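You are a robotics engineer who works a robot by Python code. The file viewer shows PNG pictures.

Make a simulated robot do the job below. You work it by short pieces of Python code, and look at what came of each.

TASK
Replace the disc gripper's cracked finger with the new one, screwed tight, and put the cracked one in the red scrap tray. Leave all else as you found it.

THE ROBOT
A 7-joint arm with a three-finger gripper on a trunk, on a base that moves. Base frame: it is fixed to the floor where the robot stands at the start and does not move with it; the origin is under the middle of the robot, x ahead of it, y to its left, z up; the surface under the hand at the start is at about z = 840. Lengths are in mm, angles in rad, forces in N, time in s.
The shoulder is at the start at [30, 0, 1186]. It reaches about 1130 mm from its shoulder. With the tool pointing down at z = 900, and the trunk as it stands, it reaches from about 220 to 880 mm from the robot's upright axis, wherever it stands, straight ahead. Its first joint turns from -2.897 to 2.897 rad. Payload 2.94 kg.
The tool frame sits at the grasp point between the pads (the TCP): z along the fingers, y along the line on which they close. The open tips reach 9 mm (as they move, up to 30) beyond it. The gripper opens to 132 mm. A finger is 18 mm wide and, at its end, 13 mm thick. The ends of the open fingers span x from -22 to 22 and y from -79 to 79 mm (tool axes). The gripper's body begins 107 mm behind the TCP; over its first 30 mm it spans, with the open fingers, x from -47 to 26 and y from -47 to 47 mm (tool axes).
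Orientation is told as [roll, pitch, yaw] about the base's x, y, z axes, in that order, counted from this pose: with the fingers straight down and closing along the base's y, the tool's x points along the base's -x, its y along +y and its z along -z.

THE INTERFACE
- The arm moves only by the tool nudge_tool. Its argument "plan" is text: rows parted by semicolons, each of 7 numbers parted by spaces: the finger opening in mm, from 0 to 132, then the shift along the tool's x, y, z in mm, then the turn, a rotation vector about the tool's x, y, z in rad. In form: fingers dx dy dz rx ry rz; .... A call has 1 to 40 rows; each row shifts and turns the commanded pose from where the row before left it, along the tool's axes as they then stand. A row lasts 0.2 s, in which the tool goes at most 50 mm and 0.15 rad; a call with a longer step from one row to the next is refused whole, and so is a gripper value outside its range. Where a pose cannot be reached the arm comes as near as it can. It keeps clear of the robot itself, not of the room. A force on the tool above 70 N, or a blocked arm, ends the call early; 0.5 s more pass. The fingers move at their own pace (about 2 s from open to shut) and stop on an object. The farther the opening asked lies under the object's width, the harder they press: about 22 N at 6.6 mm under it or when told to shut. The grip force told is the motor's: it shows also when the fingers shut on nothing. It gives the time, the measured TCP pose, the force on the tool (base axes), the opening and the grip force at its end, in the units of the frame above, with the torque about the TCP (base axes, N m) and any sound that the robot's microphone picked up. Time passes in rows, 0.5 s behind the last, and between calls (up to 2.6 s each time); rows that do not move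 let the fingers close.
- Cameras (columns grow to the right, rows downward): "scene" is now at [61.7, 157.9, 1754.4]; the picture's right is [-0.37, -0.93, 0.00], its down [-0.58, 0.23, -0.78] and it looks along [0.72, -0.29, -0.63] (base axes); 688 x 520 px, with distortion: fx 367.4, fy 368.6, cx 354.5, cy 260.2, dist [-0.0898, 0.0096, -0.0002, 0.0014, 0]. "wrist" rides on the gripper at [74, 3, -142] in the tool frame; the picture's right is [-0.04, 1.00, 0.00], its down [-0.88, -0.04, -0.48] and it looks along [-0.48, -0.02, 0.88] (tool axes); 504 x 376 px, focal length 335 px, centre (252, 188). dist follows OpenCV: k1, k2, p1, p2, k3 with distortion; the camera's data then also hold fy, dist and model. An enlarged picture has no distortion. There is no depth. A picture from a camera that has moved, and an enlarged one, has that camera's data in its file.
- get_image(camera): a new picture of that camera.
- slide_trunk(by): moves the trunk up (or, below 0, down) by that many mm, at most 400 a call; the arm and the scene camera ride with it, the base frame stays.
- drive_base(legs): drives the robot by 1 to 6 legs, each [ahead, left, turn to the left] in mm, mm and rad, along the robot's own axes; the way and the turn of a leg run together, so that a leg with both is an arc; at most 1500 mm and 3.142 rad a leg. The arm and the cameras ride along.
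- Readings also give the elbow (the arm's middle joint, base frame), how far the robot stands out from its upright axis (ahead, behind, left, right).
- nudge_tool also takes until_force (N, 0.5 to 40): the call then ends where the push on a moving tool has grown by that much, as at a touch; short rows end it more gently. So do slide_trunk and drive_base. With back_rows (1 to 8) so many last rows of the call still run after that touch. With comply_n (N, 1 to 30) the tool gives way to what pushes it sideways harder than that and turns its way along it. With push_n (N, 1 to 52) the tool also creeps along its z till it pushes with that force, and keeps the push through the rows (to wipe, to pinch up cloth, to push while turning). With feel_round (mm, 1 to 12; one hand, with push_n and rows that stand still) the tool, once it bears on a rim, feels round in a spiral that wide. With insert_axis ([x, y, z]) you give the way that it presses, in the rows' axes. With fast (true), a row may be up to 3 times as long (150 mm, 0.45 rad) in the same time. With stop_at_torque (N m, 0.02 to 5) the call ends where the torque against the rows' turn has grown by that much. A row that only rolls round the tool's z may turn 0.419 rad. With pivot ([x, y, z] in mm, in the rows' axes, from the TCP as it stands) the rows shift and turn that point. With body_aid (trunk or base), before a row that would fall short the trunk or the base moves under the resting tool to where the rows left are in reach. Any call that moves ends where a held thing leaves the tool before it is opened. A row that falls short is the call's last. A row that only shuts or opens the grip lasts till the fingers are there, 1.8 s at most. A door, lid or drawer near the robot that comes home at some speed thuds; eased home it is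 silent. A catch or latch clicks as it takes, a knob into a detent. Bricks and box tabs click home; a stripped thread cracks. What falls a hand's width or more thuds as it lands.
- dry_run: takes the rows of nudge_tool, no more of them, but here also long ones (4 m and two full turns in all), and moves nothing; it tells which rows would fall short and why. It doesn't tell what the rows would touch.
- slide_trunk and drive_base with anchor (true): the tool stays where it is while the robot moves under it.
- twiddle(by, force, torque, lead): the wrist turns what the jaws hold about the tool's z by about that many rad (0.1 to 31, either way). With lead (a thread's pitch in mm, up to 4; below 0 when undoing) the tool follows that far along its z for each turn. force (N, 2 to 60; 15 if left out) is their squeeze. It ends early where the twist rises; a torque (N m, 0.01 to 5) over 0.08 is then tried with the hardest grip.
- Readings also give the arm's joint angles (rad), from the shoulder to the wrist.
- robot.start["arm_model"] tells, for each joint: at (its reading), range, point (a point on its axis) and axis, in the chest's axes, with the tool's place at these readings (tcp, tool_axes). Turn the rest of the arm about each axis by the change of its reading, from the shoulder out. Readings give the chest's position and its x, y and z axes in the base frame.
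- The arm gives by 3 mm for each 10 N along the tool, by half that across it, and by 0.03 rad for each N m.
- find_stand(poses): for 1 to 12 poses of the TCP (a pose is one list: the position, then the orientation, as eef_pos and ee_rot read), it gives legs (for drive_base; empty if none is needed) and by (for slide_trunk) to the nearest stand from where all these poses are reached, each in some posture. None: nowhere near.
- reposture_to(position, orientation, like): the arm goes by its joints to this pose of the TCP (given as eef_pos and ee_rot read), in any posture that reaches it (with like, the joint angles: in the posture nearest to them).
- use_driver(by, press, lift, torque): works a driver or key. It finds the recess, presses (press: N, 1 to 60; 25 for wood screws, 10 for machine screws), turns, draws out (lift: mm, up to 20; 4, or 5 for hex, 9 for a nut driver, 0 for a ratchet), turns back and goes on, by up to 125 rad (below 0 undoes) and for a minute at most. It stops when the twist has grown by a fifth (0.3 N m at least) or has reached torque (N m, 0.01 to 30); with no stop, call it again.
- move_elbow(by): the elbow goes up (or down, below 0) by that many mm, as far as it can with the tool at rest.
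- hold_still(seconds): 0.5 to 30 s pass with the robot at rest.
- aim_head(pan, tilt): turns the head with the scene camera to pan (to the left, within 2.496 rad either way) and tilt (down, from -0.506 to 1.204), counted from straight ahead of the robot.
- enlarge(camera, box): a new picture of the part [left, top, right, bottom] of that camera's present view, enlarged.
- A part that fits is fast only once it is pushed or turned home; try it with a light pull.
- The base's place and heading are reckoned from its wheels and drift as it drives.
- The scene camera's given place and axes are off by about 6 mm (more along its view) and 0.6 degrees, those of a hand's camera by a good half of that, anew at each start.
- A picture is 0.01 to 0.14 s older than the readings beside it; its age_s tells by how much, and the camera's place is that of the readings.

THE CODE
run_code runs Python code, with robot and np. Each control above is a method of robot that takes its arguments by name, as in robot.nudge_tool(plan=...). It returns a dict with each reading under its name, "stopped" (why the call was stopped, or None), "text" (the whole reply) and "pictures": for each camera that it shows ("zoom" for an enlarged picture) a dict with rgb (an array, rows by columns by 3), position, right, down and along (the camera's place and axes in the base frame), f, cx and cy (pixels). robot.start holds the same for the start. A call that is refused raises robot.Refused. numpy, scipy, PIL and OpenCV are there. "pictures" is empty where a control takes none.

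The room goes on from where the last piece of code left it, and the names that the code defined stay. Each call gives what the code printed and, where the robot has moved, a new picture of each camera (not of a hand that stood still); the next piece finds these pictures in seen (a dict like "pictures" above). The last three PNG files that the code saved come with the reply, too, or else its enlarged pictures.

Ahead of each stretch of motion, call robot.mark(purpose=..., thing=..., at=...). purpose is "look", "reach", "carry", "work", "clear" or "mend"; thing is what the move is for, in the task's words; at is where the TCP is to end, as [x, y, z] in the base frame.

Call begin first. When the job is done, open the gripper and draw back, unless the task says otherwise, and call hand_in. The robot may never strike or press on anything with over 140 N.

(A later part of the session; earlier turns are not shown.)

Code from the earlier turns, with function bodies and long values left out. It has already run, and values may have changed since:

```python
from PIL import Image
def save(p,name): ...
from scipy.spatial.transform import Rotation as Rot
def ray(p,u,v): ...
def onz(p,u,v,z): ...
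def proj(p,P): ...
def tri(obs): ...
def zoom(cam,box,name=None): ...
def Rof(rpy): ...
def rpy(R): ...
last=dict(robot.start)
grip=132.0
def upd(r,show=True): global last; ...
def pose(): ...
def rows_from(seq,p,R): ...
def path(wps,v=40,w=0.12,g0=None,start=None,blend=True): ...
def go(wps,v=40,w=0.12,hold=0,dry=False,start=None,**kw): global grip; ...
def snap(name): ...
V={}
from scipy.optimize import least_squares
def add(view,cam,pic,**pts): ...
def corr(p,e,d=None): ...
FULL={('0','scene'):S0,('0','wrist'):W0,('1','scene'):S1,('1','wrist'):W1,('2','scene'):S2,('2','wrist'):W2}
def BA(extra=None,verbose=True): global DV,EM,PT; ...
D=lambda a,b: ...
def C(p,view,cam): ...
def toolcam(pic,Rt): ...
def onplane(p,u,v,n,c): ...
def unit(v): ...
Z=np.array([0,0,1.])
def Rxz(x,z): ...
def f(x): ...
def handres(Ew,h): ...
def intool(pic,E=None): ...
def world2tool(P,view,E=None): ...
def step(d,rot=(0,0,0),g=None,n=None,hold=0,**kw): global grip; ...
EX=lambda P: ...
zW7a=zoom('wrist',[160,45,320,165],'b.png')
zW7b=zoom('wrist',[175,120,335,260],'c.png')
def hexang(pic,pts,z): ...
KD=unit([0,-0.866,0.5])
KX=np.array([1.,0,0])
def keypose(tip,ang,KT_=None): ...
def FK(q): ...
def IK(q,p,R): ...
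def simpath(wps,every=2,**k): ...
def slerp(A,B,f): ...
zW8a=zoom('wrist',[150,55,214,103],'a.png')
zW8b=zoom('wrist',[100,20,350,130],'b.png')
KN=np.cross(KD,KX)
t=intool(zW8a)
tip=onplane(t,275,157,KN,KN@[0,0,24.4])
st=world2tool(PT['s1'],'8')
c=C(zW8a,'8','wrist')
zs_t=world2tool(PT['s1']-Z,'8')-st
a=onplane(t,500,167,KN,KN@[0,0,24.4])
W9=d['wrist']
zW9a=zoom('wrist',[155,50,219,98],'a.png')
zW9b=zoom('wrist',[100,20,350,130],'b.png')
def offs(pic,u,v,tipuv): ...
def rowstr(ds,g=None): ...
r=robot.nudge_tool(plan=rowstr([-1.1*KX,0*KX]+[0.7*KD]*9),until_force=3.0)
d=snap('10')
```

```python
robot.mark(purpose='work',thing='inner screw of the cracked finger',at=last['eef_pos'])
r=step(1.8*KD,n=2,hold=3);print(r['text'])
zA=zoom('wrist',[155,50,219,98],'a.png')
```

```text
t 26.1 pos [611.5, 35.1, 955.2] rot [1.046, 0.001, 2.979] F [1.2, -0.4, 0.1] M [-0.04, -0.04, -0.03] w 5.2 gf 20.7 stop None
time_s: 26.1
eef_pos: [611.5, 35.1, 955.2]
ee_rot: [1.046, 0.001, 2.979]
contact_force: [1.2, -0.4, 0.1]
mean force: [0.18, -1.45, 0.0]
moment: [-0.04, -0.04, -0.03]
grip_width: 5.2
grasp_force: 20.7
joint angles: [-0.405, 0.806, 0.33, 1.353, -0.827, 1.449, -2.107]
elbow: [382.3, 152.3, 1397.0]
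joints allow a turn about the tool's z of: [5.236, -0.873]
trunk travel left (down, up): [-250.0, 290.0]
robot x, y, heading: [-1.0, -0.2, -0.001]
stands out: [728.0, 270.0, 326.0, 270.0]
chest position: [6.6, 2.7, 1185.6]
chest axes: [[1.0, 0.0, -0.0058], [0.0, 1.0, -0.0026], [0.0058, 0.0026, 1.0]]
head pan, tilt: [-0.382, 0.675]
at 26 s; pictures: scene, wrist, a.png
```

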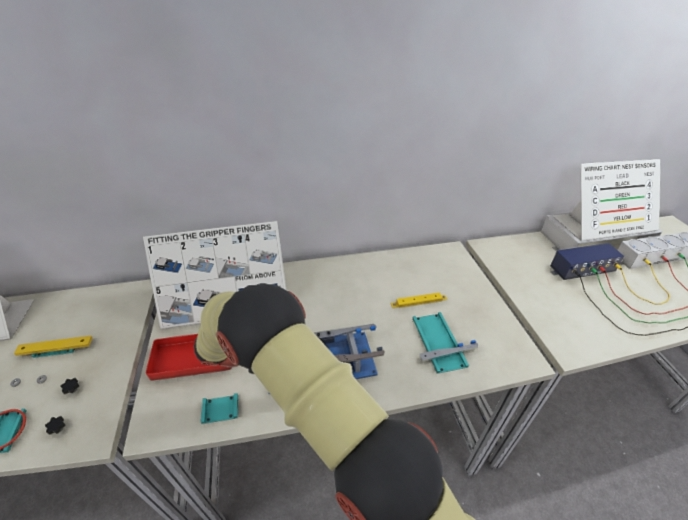

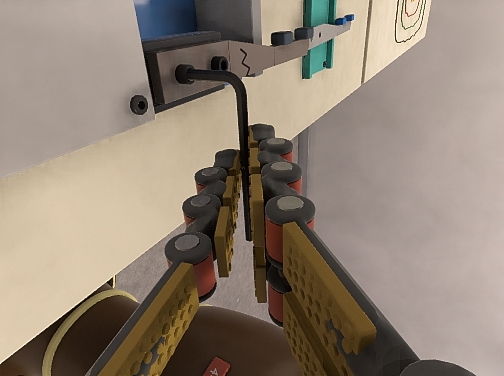

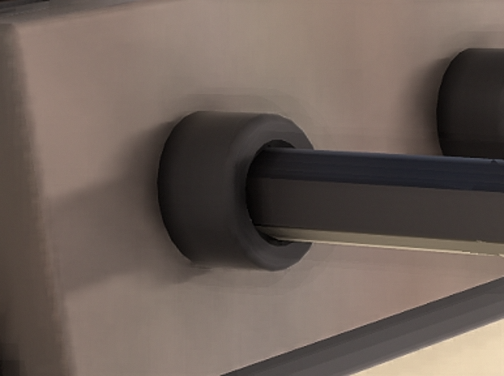

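```python
r=robot.nudge_tool(plan='8.6 0 0 0 0 0 0; 8.6 0 0 3.5 0 0 0; 8.6 0 0 3.5 0 0 0; 8.6 0 0 0 0 0 0; 0 0 0 0 0 0 0; 0 0 0 0 0 0 0; 0 0 0 0 0 0 0');upd(r);grip=0;print(r.get('mean force'))
d=snap('11')
zA=zoom('wrist',[155,50,219,98],'a.png')
zB=zoom('wrist',[160,45,320,165],'b.png')
zC=zoom('wrist',[175,120,335,260],'c.png')
```

```text
t 28.2 pos [611.3, 29.7, 950.1] rot [1.047, 0.0, 2.979] F [-0.1, 0.9, 0.6] M [-0.05, -0.06, -0.03] w 5.2 gf 20.9 stop None
[0.19, -0.11, 0.13]
11 cam in tool [  73.16    5.39 -143.01]
at 28 s; pictures: scene, wrist, a.png, b.png, c.png
```

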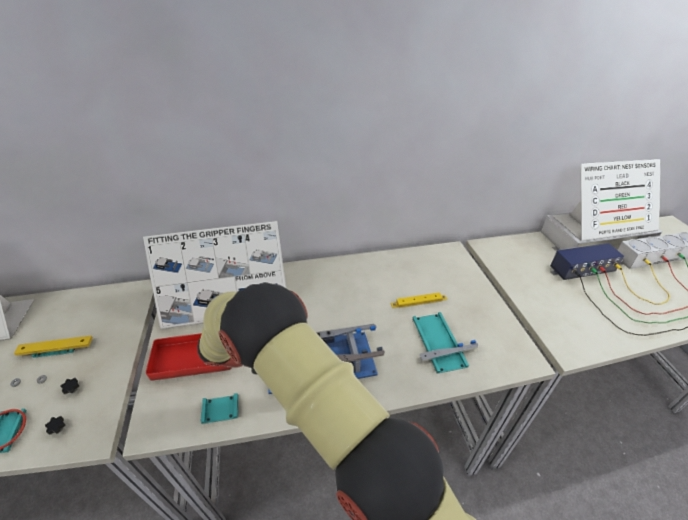

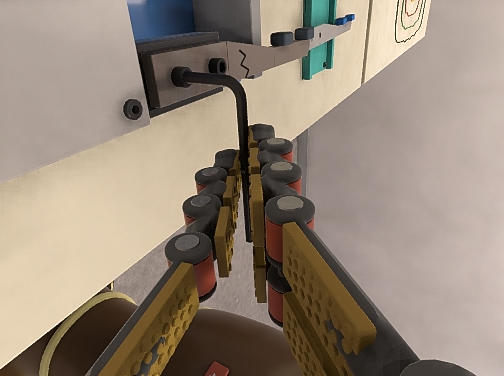

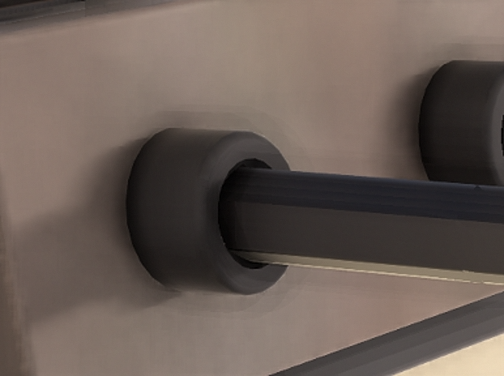

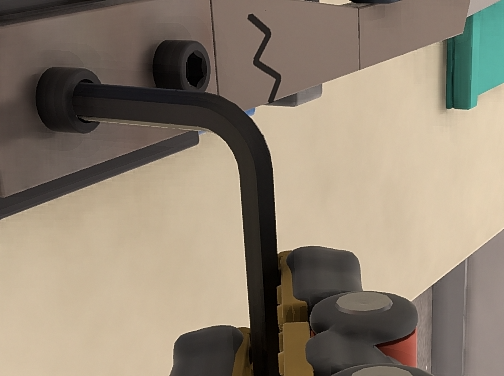

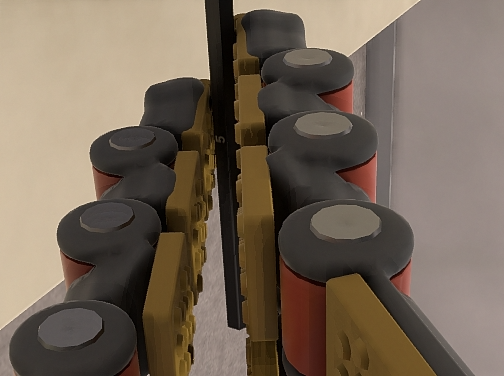

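```python
def keyframe(x):
    cx,cz,pit,rol=x
    Ry=Rot.from_rotvec([0,pit,0]).as_matrix()
    X=Ry@np.array([1.,0,0]);Dn=Ry@Rot.from_rotvec([rol,0,0]).as_matrix()@unit([0,-0.866,0.5])
    return np.array([cx,0,cz]),X,Dn,np.cross(Dn,X)
def keyfit(feats,x0=(45.5,24.4,0,0),dims=None,prior=(30,30,1,0.05)):
    def res(x):
        c,X,Dn,N=keyframe(x[:4]);LL,LS,LB=x[4:] if dims is None else dims;r=[]
        for kind,pic,u,v in feats:
            t=intool(pic);s=max(1,pic['f']/1500)
            if kind=='label': r+=list((proj(t,c-X*LB-N*2.5)-[u,v])/s)
            elif kind=='long': r+=[(proj(t,c-X*LL-N*2.0)-[u,v])[1]/s]
            elif kind=='tip': r+=list((proj(t,c+Dn*LS)-[u,v])/s)
            elif kind=='axis':
                a=proj(t,c+Dn*10);b=proj(t,c+Dn*30);n=unit([a[1]-b[1],b[0]-a[0]]);r+=[n@(np.array([u,v])-a)/s]
        return r+list((x[:4]-x0)/np.array(prior))
    s=least_squares(res,np.r_[x0,[94,34,45]] if dims is None else np.array(x0,float));return s.x,s.fun
x,fu=keyfit([('label',zW7b,219,129),('long',zW7b,236,325),('tip',zW8a,275,157),('axis',zW8a,500,167),('axis',zW7a,190,99)],prior=(3,0.2,0.003,0.005));print(x,fu)
KDIM=x[4:].copy()
x,fu=keyfit([('label',zC,220,139),('long',zC,236,328),('axis',zA,300,220),('axis',zA,500,234.5),('axis',zB,100,104),('axis',zB,190,111)],dims=KDIM,prior=(30,30,1,0.01));print(x,np.degrees(x[2:]),fu)
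print(keyframe(x))
```

```text
[45.6  24.38 -0.    0.   92.93 33.74 45.09] [ 1.61 -0.1  -0.    0.08 -1.39  0.69  0.9   0.03 -0.1  -0.44  0.18]
[44.34 21.3   0.04  0.  ] [2.03 0.2 ] [ 0.8  -0.9   0.66 -0.46  1.39 -1.08 -0.09 -0.04 -0.1   0.04  0.34]
(array([44.34,  0.  , 21.3 ]), array([ 1.  ,  0.  , -0.04]), array([ 0.02, -0.87,  0.5 ]), array([0.03, 0.5 , 0.87]))
at 28 s; pictures: none, as the robot has not moved
```

```python
FULL[('11','wrist')]=V['11']['wrist'];FULL[('10','wrist')]=V['10']['wrist']
zD=zoom('wrist',[100,20,350,130],'a.png')
add('9','wrist',zW9b,c2=(64,216),n1=(420,81),n2=(436,73),s2=(235,133)); add('9','wrist',zW9a,s1=(217,213))
print(V['11']['wrist']['position']-V['10']['wrist']['position'])
im=Image.fromarray(np.clip(255*(zB['rgb']/255.)**0.55,0,255).astype('uint8')).resize((1008,752),Image.LANCZOS);im.save('b.png')
im=Image.fromarray(np.clip(255*(zW7a['rgb']/255.)**0.55,0,255).astype('uint8')).resize((1008,752),Image.LANCZOS);im.save('c.png')
```

```text
[-2.  -6.8 -4.4]
at 28 s; pictures: a.png, b.png, c.png
```

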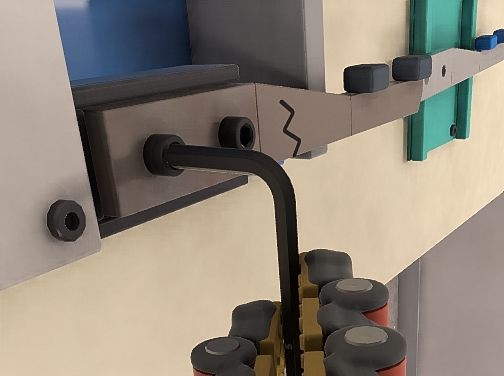

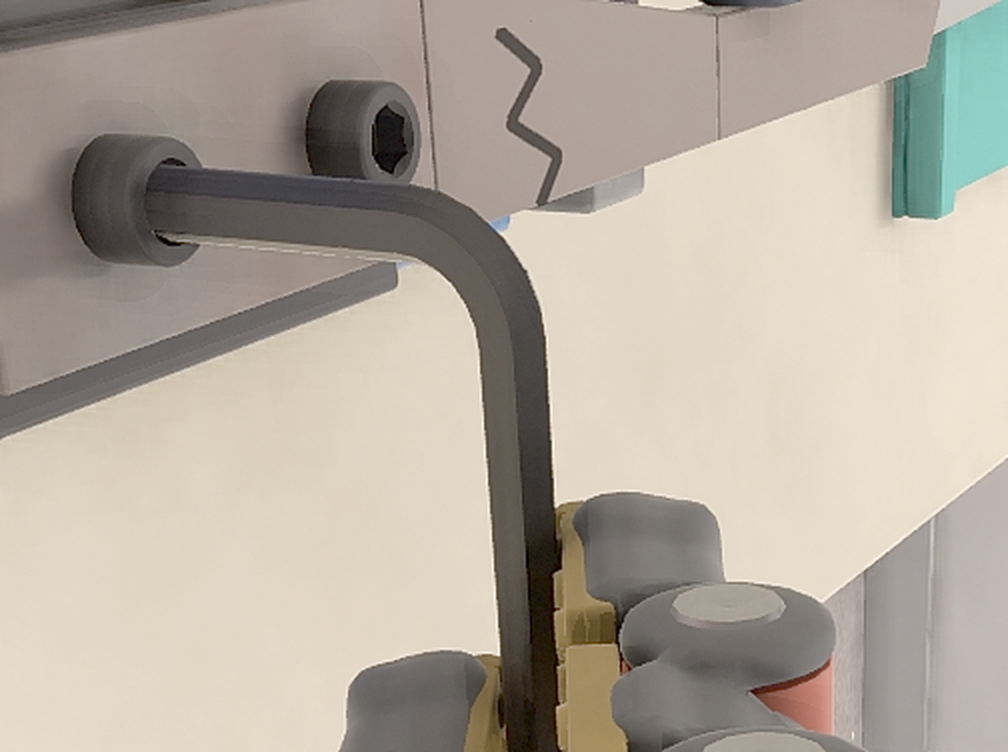

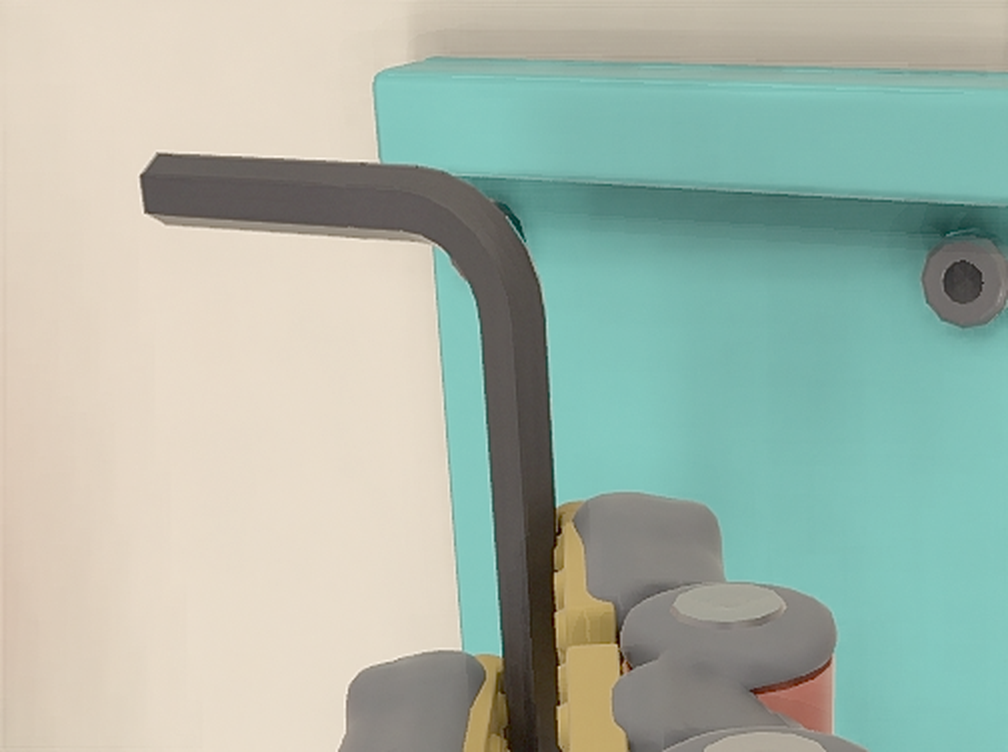

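```python
add('11','wrist',zD,c2=(68,220),n1=(427,80),n2=(443,71),s2=(244,133)); add('11','wrist',zA,s1=(250,212))
BA(extra=EX,verbose=False);print(EM['wrist'][:3],np.degrees(EM['wrist'][3:]),PT['s1'])
for v in ('8','9','11'): print(v,world2tool(PT['s1'],v),world2tool(PT['s1']-Z,v)-world2tool(PT['s1'],v))
def keyfit2(feats,sock=None,x0=(45.5,22,0,0),prior=(30,30,1,0.02)):
    def res(x):
        c,X,Dn,N=keyframe(x);LL,LS,LB=KDIM;r=[]
        for kind,pic,u,v in feats:
            t=intool(pic);s=max(1,pic['f']/1500)
            if kind=='label': r+=list((proj(t,c-X*LB-N*2.5)-[u,v]-[1.6,0])/s)
            elif kind=='long': r+=[(proj(t,c-X*LL-N*2.0)-[u,v])[1]/s]
            elif kind=='tip': r+=list((proj(t,c+Dn*LS)-[u,v]-[-1.4*s,0.7*s])/s)
            elif kind=='axis':
                a=proj(t,c+Dn*10);b=proj(t,c+Dn*30);n=unit([a[1]-b[1],b[0]-a[0]]);r+=[n@(np.array([u,v])-a)/s]
        if sock is not None: r+=[(sock-c)@X/0.3,(sock-c)@N/0.5]
        return r+list((x-x0)/np.array(prior))
    s=least_squares(res,np.array(x0,float));c,X,Dn,N=keyframe(s.x)
    print('corner',c,'pitch,roll',np.degrees(s.x[2:]),'z at grip',c[2]-c[0]*X[2],'res',s.fun)
    if sock is not None: print('depth in socket',KDIM[1]-(sock-c)@Dn)
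    return s.x
x=keyfit2([('label',zC,220,139),('long',zC,236,328),('axis',zA,300,220),('axis',zA,500,234.5),('axis',zB,100,104),('axis',zB,190,111)],sock=world2tool(PT['s1'],'11'))
```

```text
[ 4.64 -0.58  0.87] [ 0.25 -0.34 -0.04] [654.14   9.74 914.58]
8 [ 40.87 -39.79  50.74] [ 0.   -0.87  0.5 ]
9 [ 44.33 -30.8   41.97] [-0.   -0.87  0.5 ]
11 [ 45.75 -26.8   33.05] [-0.   -0.87  0.49]
corner [44.8   0.   19.03] pitch,roll [3.14 2.12] z at grip 21.48273429634104 res [-0.8   0.17  0.24 -0.64  1.22 -1.2  -0.22  0.61 -0.22 -0.02 -0.1   0.05  1.85]
depth in socket 3.4743977303851103
at 28 s; pictures: none, as the robot has not moved
```

```python
def swing(ang,piv,n,hold=3,dz=0,extra=0,show=True,**kw):
    """turn the hand about the vertical through piv (tool frame); ang>0 anticlockwise seen from above"""
    p,R=pose();up=-KD;seq=[];wt=np.ones(n)
    if n>=4: wt[0]=wt[-1]=0.5
    s=np.cumsum(wt)/wt.sum()
    for f in s:
        Q=Rot.from_rotvec(up*ang*f).as_matrix()
        seq.append((grip,piv-Q@piv+up*dz*f+Q@KN*extra*f,Q))
    seq+=[seq[-1]]*hold
    r=robot.nudge_tool(plan=rows_from(seq,np.zeros(3),np.eye(3)),**kw);upd(r);twist(piv);return r
def twist(piv):
    p,R=pose();F=np.array(last.get('mean force',last['contact_force']));M=np.array(last['moment'])
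    T=M+np.cross(-R@piv/1000,F)
    print('   F tool(radial,normal,down)',np.array([KX,KN,KD])@(R.T@F),'twist about screw %.2f'%T[2],'couple %.2f'%M[2],'azimuth %.1f'%(np.degrees(np.arctan2(-R[1,0],-R[0,0]))%360))
piv=np.array([45.7,-29.0,34.5])
r=swing(0.10,piv,5,dz=-0.7)
zB=zoom('wrist',[160,45,320,165],'b.png')
```

```text
t 29.9 pos [608.6, 24.9, 950.5] rot [1.051, 0.003, 3.075] F [-4.0, 0.2, 3.1] M [-0.03, 0.02, -0.11] w 5.2 gf 20.6 stop None
   F tool(radial,normal,down) [-3.29  0.42 -3.  ] twist about screw -0.04 couple -0.11 azimuth 176.2
at 30 s; pictures: scene, wrist, b.png
```

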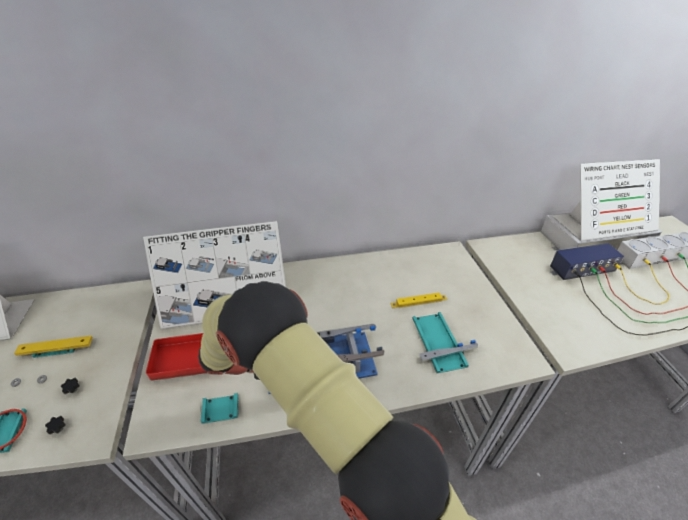

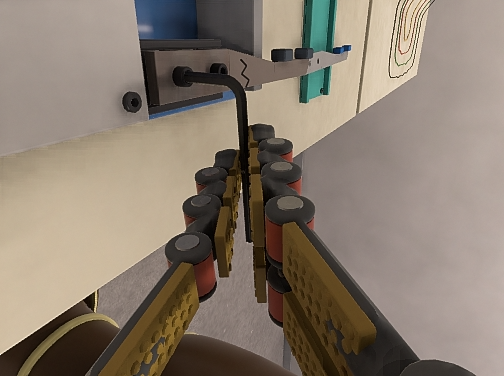

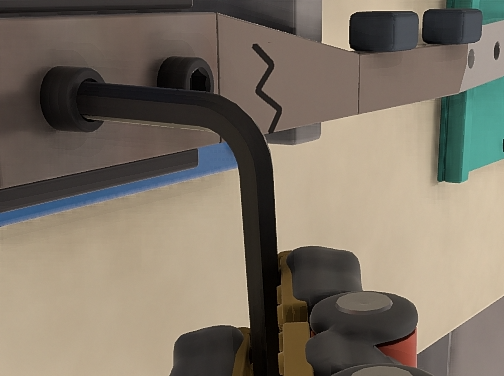

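```python
r=swing(0.12,piv,5)
zB=zoom('wrist',[160,45,320,165],'b.png')
```

```text
t 31.6 pos [606.5, 19.8, 951.1] rot [1.048, 0.007, -3.083] F [-2.0, 1.2, 3.6] M [0.0, -0.14, 0.02] w 5.2 gf 20.5 stop None
   F tool(radial,normal,down) [-1.41 -0.87 -3.25] twist about screw 0.00 couple 0.02 azimuth 183.4
at 32 s; pictures: scene, wrist, b.png
```

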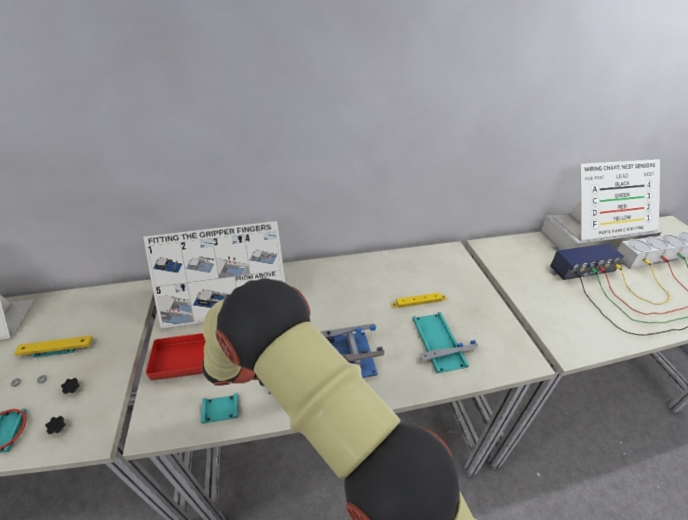

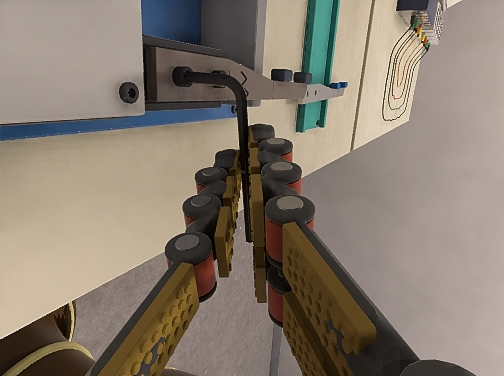

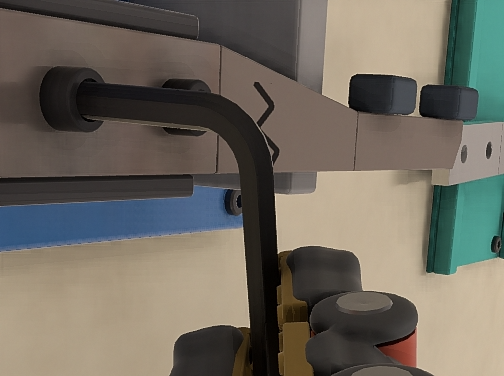

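```python
def bright(p,name,g=0.5,k=2):
    a=p['rgb'];Image.fromarray(np.clip(255*(a/255.)**g,0,255).astype('uint8')).resize((a.shape[1]*k,a.shape[0]*k),Image.LANCZOS).save(name)
zA2=zoom('wrist',[166,60,210,93]);bright(zA2,'a.png')
bright(zA,'b.png')
```

```text
at 32 s; pictures: a.png, b.png
```

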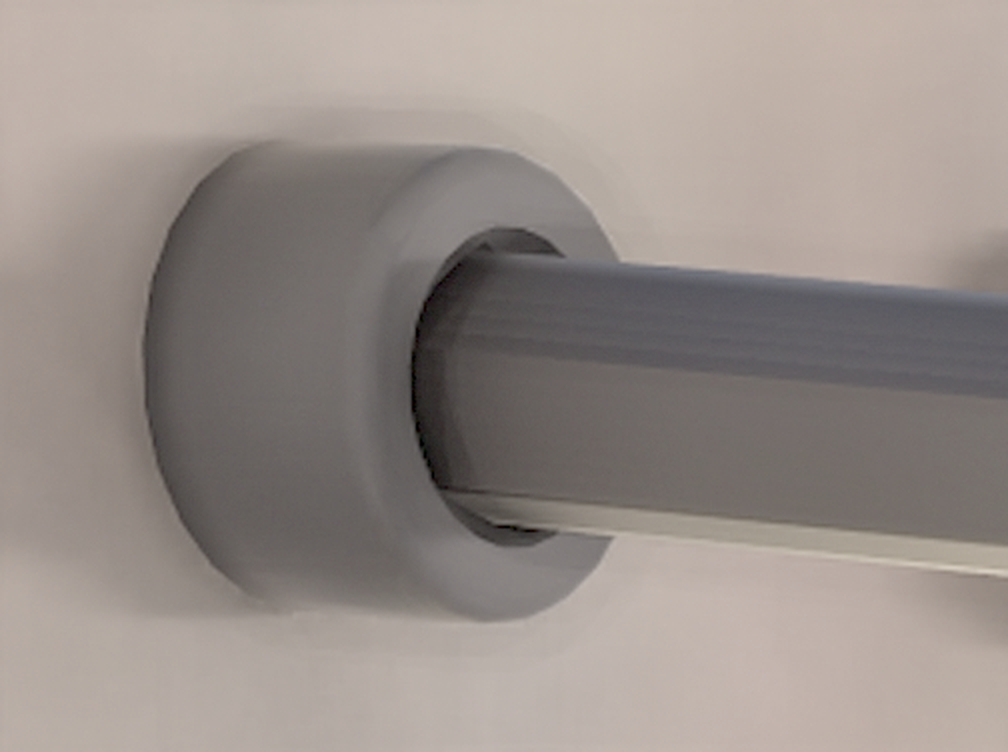

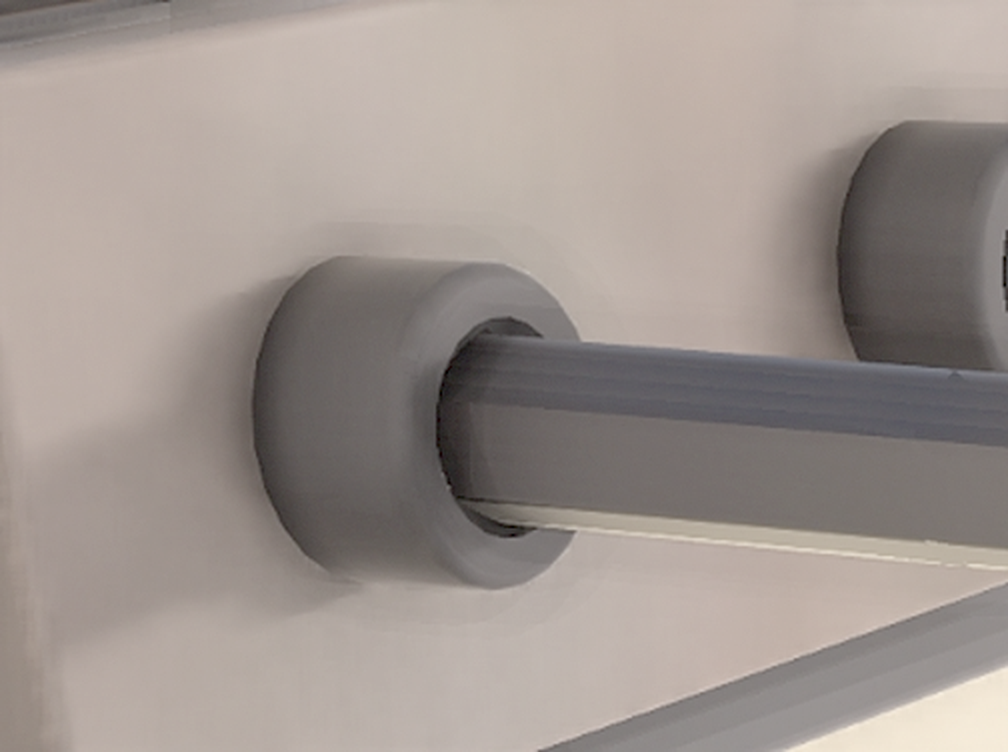

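```python
r=swing(0.14,piv,5)
zB=zoom('wrist',[160,45,320,165],'b.png')
zA2=zoom('wrist',[166,60,210,93]);bright(zA2,'a.png')
```

```text
t 33.3 pos [604.8, 13.3, 952.2] rot [1.047, 0.005, -2.945] F [-0.2, 0.7, 2.8] M [0.02, -0.12, 0.02] w 5.2 gf 20.4 stop None
   F tool(radial,normal,down) [-0.64 -0.78 -3.24] twist about screw -0.01 couple 0.02 azimuth 191.3
at 33 s; pictures: scene, wrist, b.png, a.png
```

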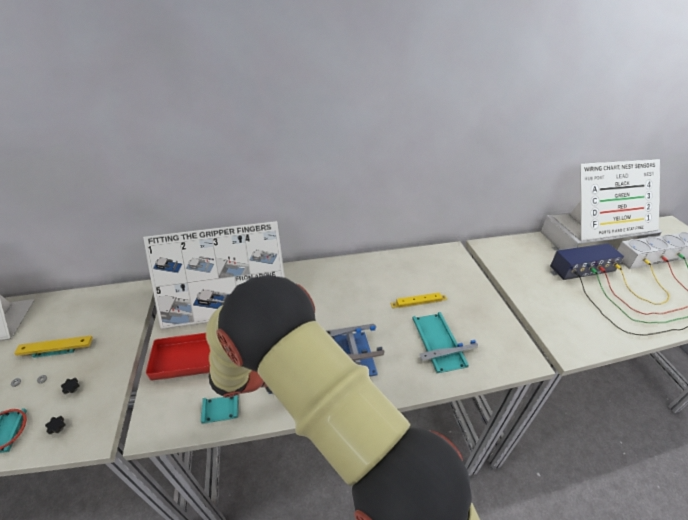

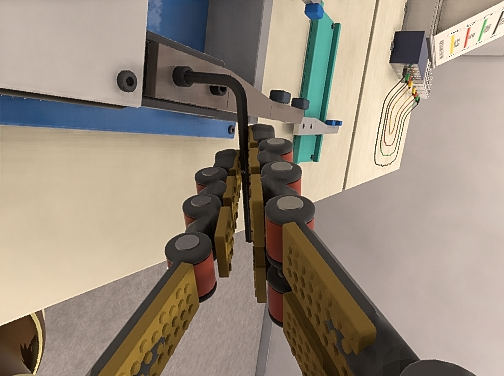

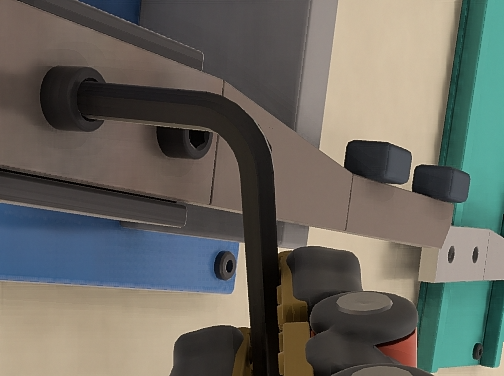

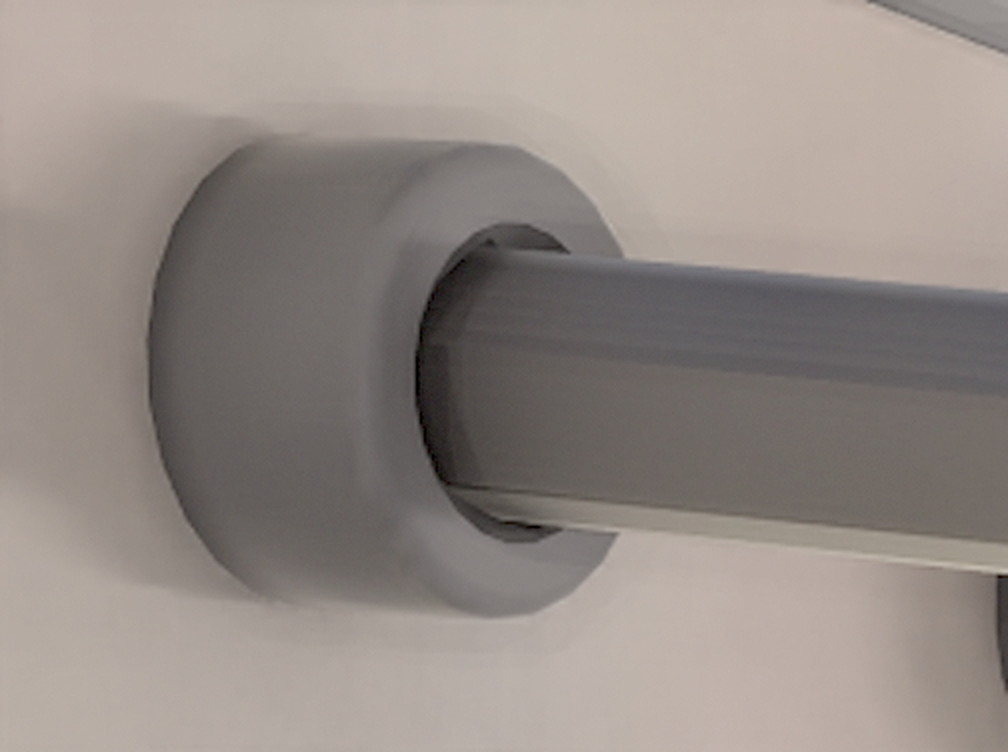

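```python
c,KX,KD,KN=keyframe([44.8,19.5,np.radians(2.8),0]);KT=c+KD*KDIM[1];print(KT)
p,R=pose()
tipnow=p+R@KT;print('tip now',tipnow,PT['s1'])
off=tipnow-(PT['s1']-[0,0,4.0]);print(off)
q2,Q2=keypose(PT['s2']+off+[0,0,4.0],171.3)
robot.mark(purpose='reach',thing='outer screw of the cracked finger',at=q2.tolist())
seq1=[(0,p+Z*h,R) for h in (2,6,11)]
seq2,_,_=path([(q2+Z*6,Q2,0),(q2,Q2,0)],v=12,w=0.08,start=(p+Z*11,R))
r=upd(robot.nudge_tool(plan=rows_from(seq1+seq2,p,R)))
d=snap('12');FULL[('12','wrist')]=d['wrist']
zA=zoom('wrist',[150,55,214,103],'a.png')
zD=zoom('wrist',[60,20,340,145],'b.png')
```

```text
[ 45.62 -29.22  36.35]
tip now [653.05   5.72 908.95] [654.14   9.74 914.58]
[-1.08 -4.02 -1.63]
t 35.8 pos [608.0, 1.7, 959.5] rot [1.049, -0.024, 2.952] F [-0.2, -0.9, 0.2] M [0.01, -0.02, 0.0] w 5.2 gf 20.5 stop None
12 cam in tool [  74.95    3.87 -142.18]
at 36 s; pictures: scene, wrist, a.png, b.png
```

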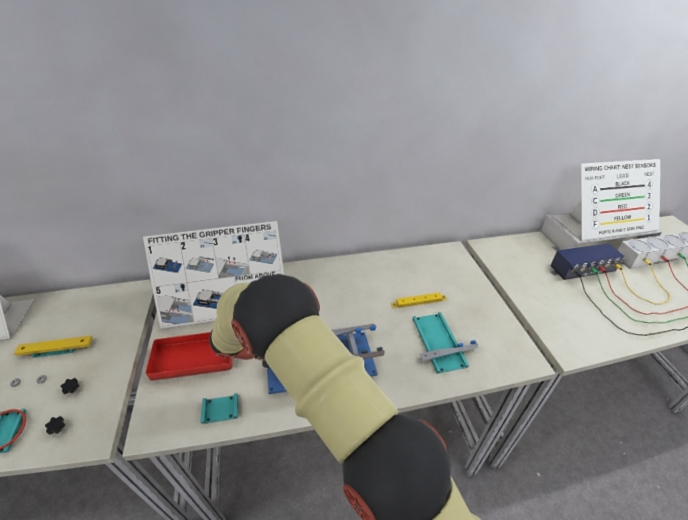

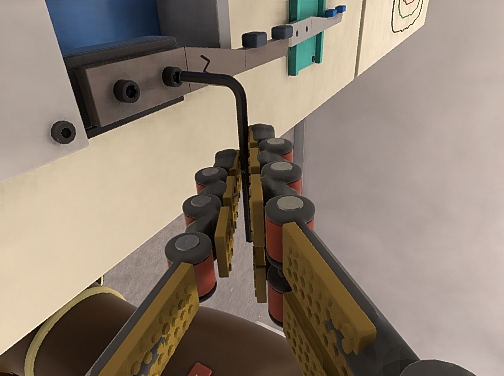

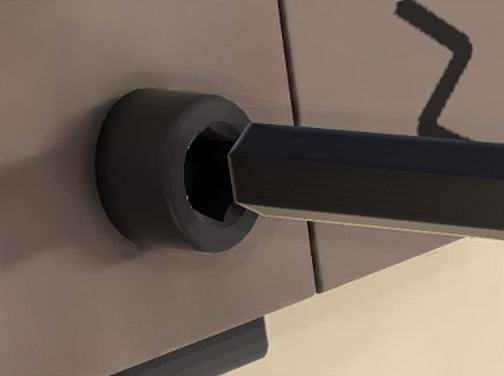

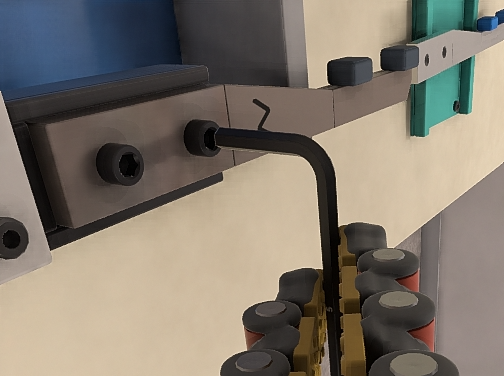

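```python
zE=zoom('wrist',[108,76,148,106]);bright(zE,'a.png',k=1)
add('12','wrist',zD,c2=(11,238),n1=(427,60),n2=(443,52),s1=(128,165)); add('12','wrist',zA,s2=(217,174))
BA(extra=EX,verbose=False)
def tipoff(pic,tipuv,P,view):
    t=intool(pic);tip=onplane(t,*tipuv,KN,KN@KT);st=world2tool(P,view)
    o=np.array([KX,KN,KD])@(st-tip);print('tip',tip,'offset radial,normal,down',o);return o
o=tipoff(zA,(256,170),PT['s2'],'12')
```

```text
tip [ 45.43 -29.62  36.59] offset radial,normal,down [-0.42 -0.14  3.27]
at 36 s; pictures: a.png
```

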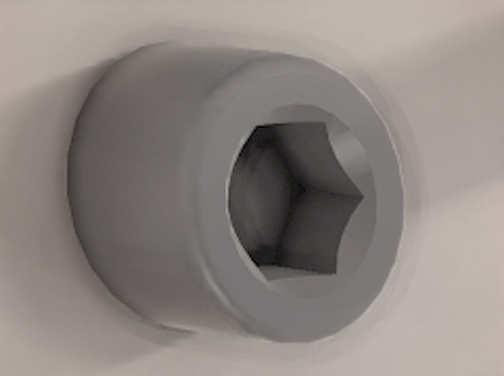

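```python
print(hexang(C(zE,'12','wrist'),[(325,121),(363,196),(337,274)],PT['s1'][2])[0], [np.degrees(np.arctan2(*(onz(C(zE,'12','wrist'),u,v,PT['s1'][2]-0.2)-onz(C(zE,'12','wrist'),303,198,PT['s1'][2]))[[1,0]]))%60 for u,v in [(325,121),(363,196),(337,274)]])
r=robot.nudge_tool(plan=rowstr([-0.4*KX+1.0*KD]+[1.0*KD]*7),until_force=5.0);upd(r)
zA=zoom('wrist',[150,55,214,103],'a.png')
```

```text
[653.64   8.11 914.52] [np.float64(11.35248489676735), np.float64(8.20786958418249), np.float64(8.294975417789715)]
t 37.8 pos [610.1, 2.4, 956.2] rot [1.05, -0.017, 2.951] F [-1.0, -0.5, 1.4] M [-0.02, -0.02, 0.05] w 5.2 gf 20.7 stop stopped in row 7: the force on the tool changed by as much as was asked; the commanded pose now lies on the row's line, as far along as the tool got
at 38 s; pictures: scene, wrist, a.png
```

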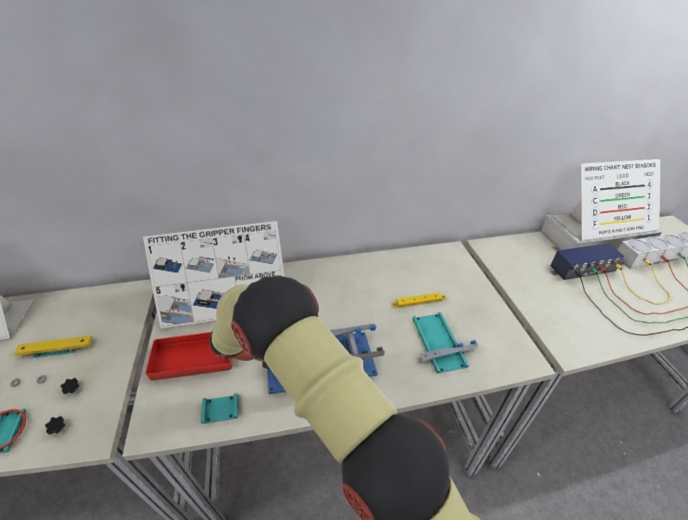

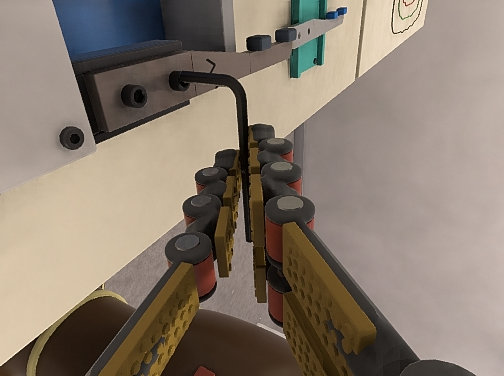

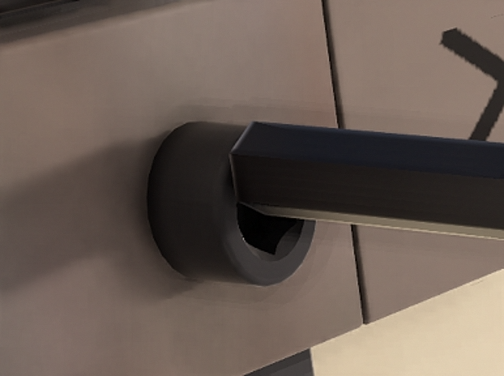

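```python
def rimoff(pic,tipuv,suv,h=0):
    t=intool(pic);tip=onplane(t,*tipuv,KN,KN@KT);s=onplane(t,*suv,KD,KD@tip+h)
    o=np.array([KX,KN,KD])@(s-tip);print('offset radial,normal,down',o);return o
o=rimoff(zA,(257,170),(270,206))
r=robot.nudge_tool(plan=rowstr([-1.2*KD,o[0]*KX+o[1]*KN,0*KD,1.0*KD,0*KD]));upd(r)
zA=zoom('wrist',[150,55,214,103],'a.png')
```

```text
offset radial,normal,down [-2.42  0.71 -0.  ]
t 38.8 pos [606.1, 0.7, 956.3] rot [1.049, -0.028, 2.951] F [0.2, 0.2, -0.2] M [-0.01, -0.03, 0.02] w 5.2 gf 21.2 stop None
at 39 s; pictures: scene, wrist, a.png
```

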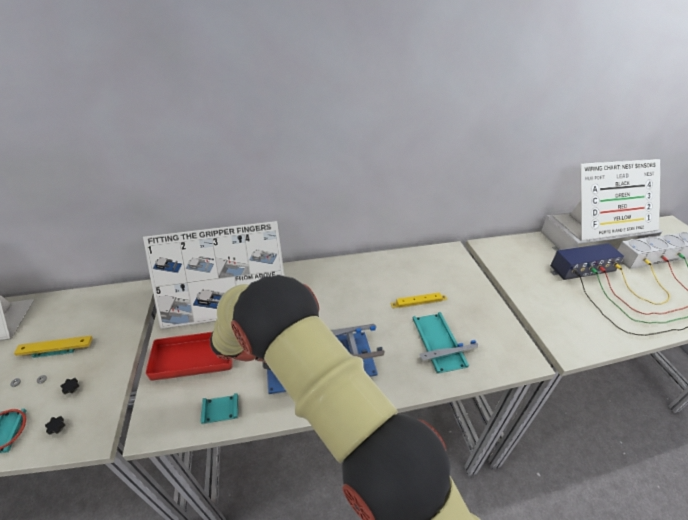

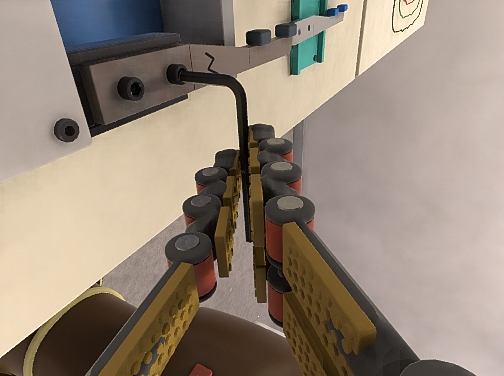

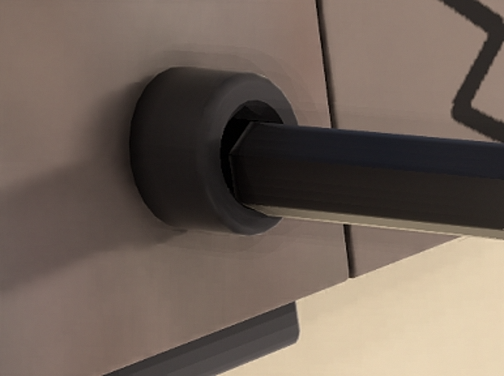

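```python
r=robot.nudge_tool(plan=rowstr([0*KD]*3),push_n=5,feel_round=2,insert_axis=KD.tolist());upd(r);print(r['text'])
zA=zoom('wrist',[150,55,214,103],'a.png')
zB=zoom('wrist',[160,45,320,165],'b.png')
```

```text
t 46.2 pos [605.4, -0.1, 949.2] rot [1.067, 0.027, 2.925] F [0.3, -0.7, -0.1] M [-0.03, 0.0, -0.01] w 5.2 gf 20.7 stop stopped in row 3: it sank and bears again, or is held from two sides; the commanded pose is now the measured one
time_s: 46.2
eef_pos: [605.4, -0.1, 949.2]
ee_rot: [1.067, 0.027, 2.925]
contact_force: [0.3, -0.7, -0.1]
mean force: [-1.4, 0.57, 4.36]
moment: [-0.03, 0.0, -0.01]
grip_width: 5.2
grasp_force: 20.7
joint angles: [-0.354, 0.803, 0.349, 1.368, -0.85, 1.443, -2.058]
elbow: [387.1, 133.6, 1392.6]
joints allow a turn about the tool's z of: [5.061, -0.873]
the tool went since the first touch: [-1.6, -0.8, -5.4]
trunk travel left (down, up): [-250.0, 290.0]
robot x, y, heading: [-1.0, -0.2, -0.001]
stands out: [727.0, 270.0, 292.0, 270.0]
chest position: [5.7, 3.1, 1184.7]
chest axes: [[1.0, -0.0001, -0.0058], [0.0001, 1.0, -0.0025], [0.0058, 0.0025, 1.0]]
head pan, tilt: [-0.382, 0.675]
stopped in row 3: it sank and bears again, or is held from two sides; the commanded pose is now the measured one
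at 46 s; pictures: scene, wrist, a.png, b.png
```

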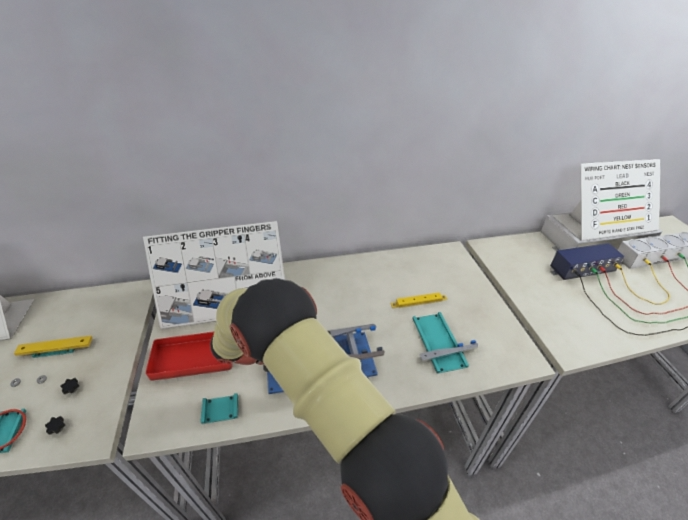

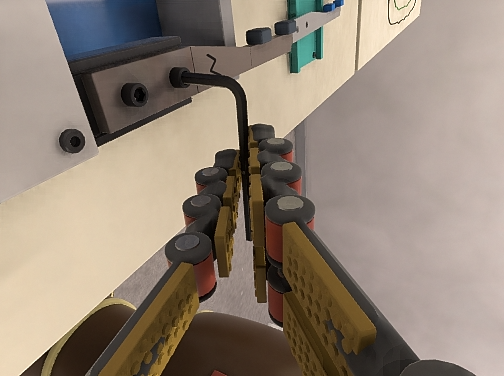

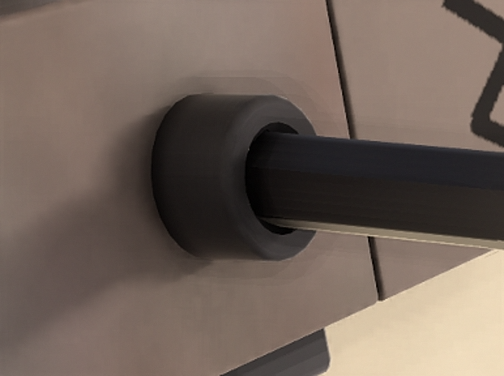

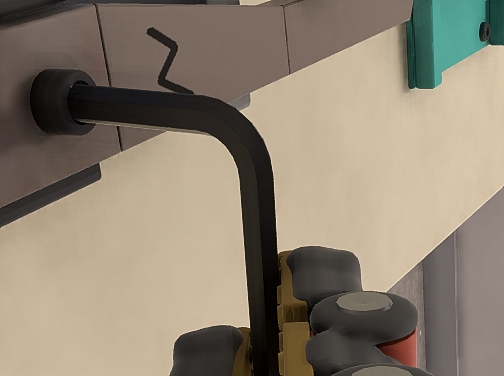

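```python
zC=zoom('wrist',[175,120,335,260]);bright(zC,'c.png',k=1)
def upright(ang=None,dz=0,n=3,hold=3,**kw):
    p,R=pose();tip=p+R@KT;x=-R@KX
    if ang is None: ang=np.degrees(np.arctan2(x[1],x[0]))
    q,Q=keypose(tip+Z*dz,ang)
    seq=[]
    for f in np.linspace(0,1,n+1)[1:]:
        Qi=slerp(R,Q,f);seq.append((grip,tip+Z*dz*f*f-Qi@KT,Qi))
    seq+=[seq[-1]]*hold
    r=upd(robot.nudge_tool(plan=rows_from(seq,p,R),**kw));twist(KT);return r
robot.mark(purpose='work',thing='outer screw of the cracked finger',at=last['eef_pos'])
r=upright(171.0,dz=-2.2,n=4)
zA=zoom('wrist',[150,55,214,103],'a.png')
zB=zoom('wrist',[160,45,320,165],'b.png')
```

```text
t 47.6 pos [604.8, -1.0, 950.9] rot [1.053, -0.018, 2.937] F [-1.6, 0.8, 5.3] M [-0.1, -0.18, 0.0] w 5.2 gf 20.6 stop None
   F tool(radial,normal,down) [-1.5  -0.84 -5.56] twist about screw -0.01 couple 0.00 azimuth 168.3
at 48 s; pictures: scene, wrist, c.png, a.png, b.png
```

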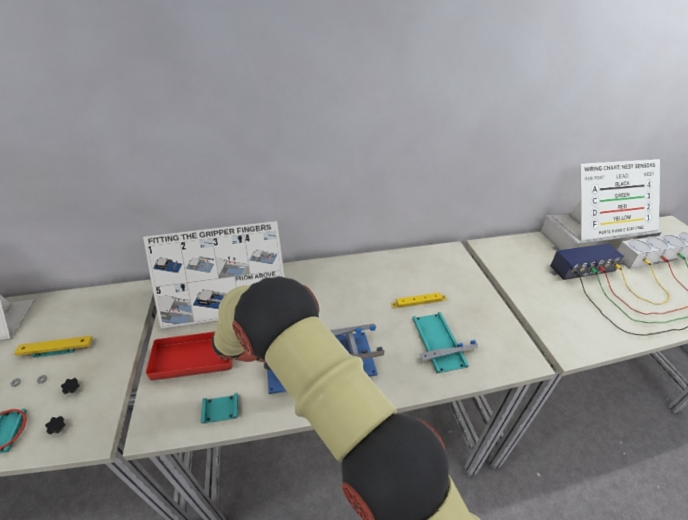

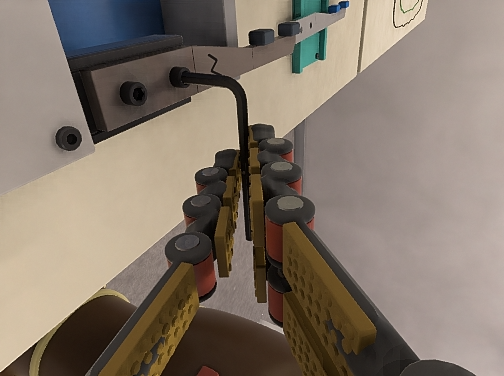

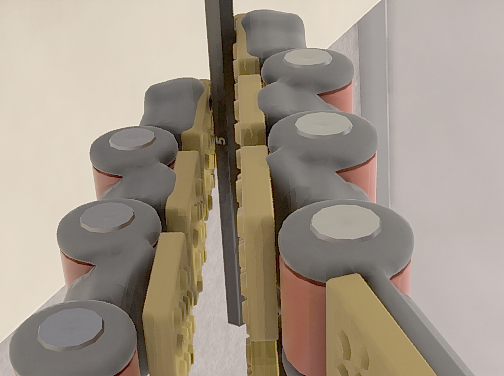

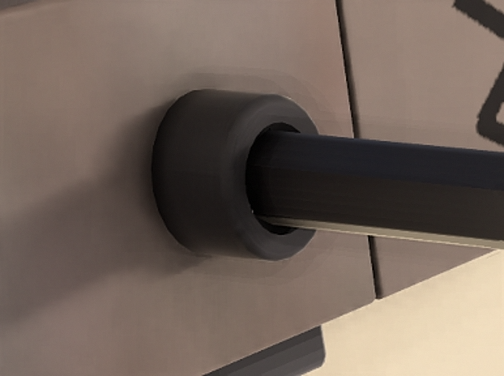

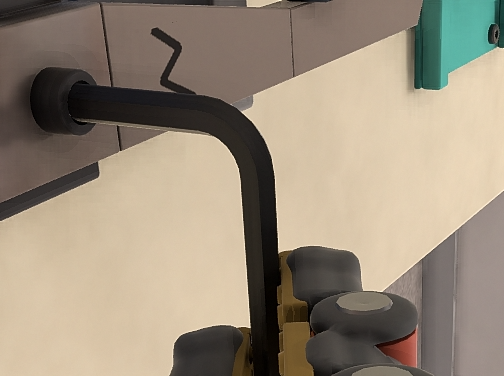

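```python
d=snap('13');FULL[('13','wrist')]=d['wrist']
zC=zoom('wrist',[175,120,335,260]);bright(zC,'c.png',k=1)
zD=zoom('wrist',[50,20,330,160],'a.png')
zA2=zoom('wrist',[163,60,207,93]);bright(zA2,'b.png')
```

```text
13 cam in tool [  74.91    2.97 -142.6 ]
at 48 s; pictures: c.png, a.png, b.png
```

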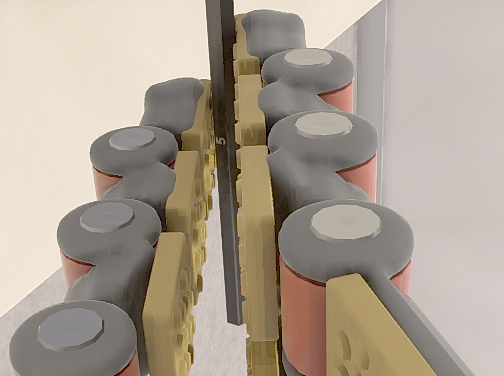

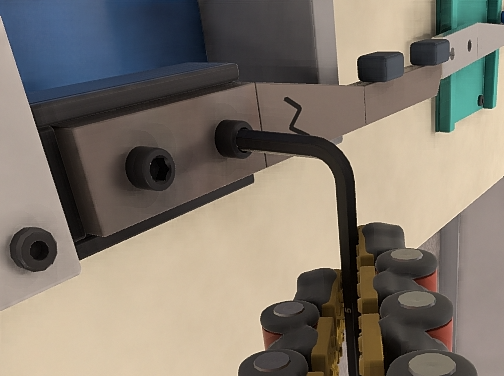

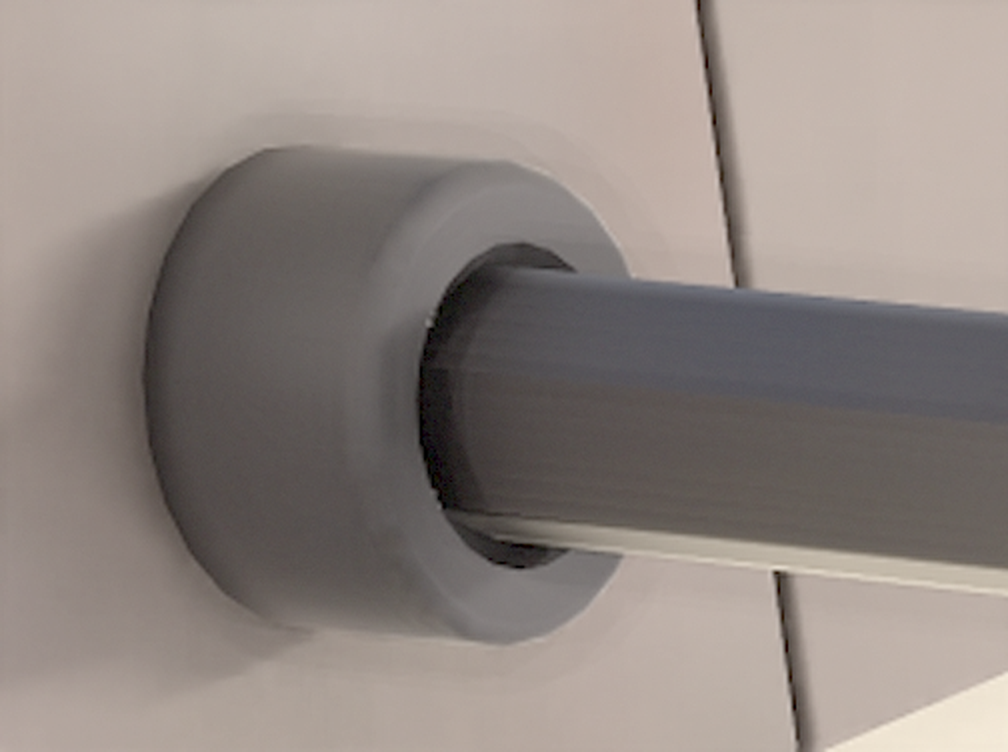

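```python
add('13','wrist',zD,c2=(36,250),n1=(453,54),n2=(470,46),s1=(160,170)); add('13','wrist',zA2,s2=(252,202))
BA(extra=EX,verbose=False)
st=world2tool(PT['s2'],'13');print(st)
x=keyfit2([('label',zC,220,141),('long',zC,236,324),('axis',zA2,310,208),('axis',zA2,500,226.5),('axis',zB,100,105),('axis',zB,190,113)],sock=st,prior=(30,30,1,0.05))
```

```text
[ 46.06 -26.97  29.65]
corner [44.79  0.   16.49] pitch,roll [5.46 3.85] z at grip 20.747422998279934 res [-0.59 -0.35  0.2  -0.16  0.1  -0.44  0.63  0.04 -0.03 -0.02 -0.18  0.1   1.34]
depth in socket 3.7063716240592512
at 48 s; pictures: none, as the robot has not moved
```

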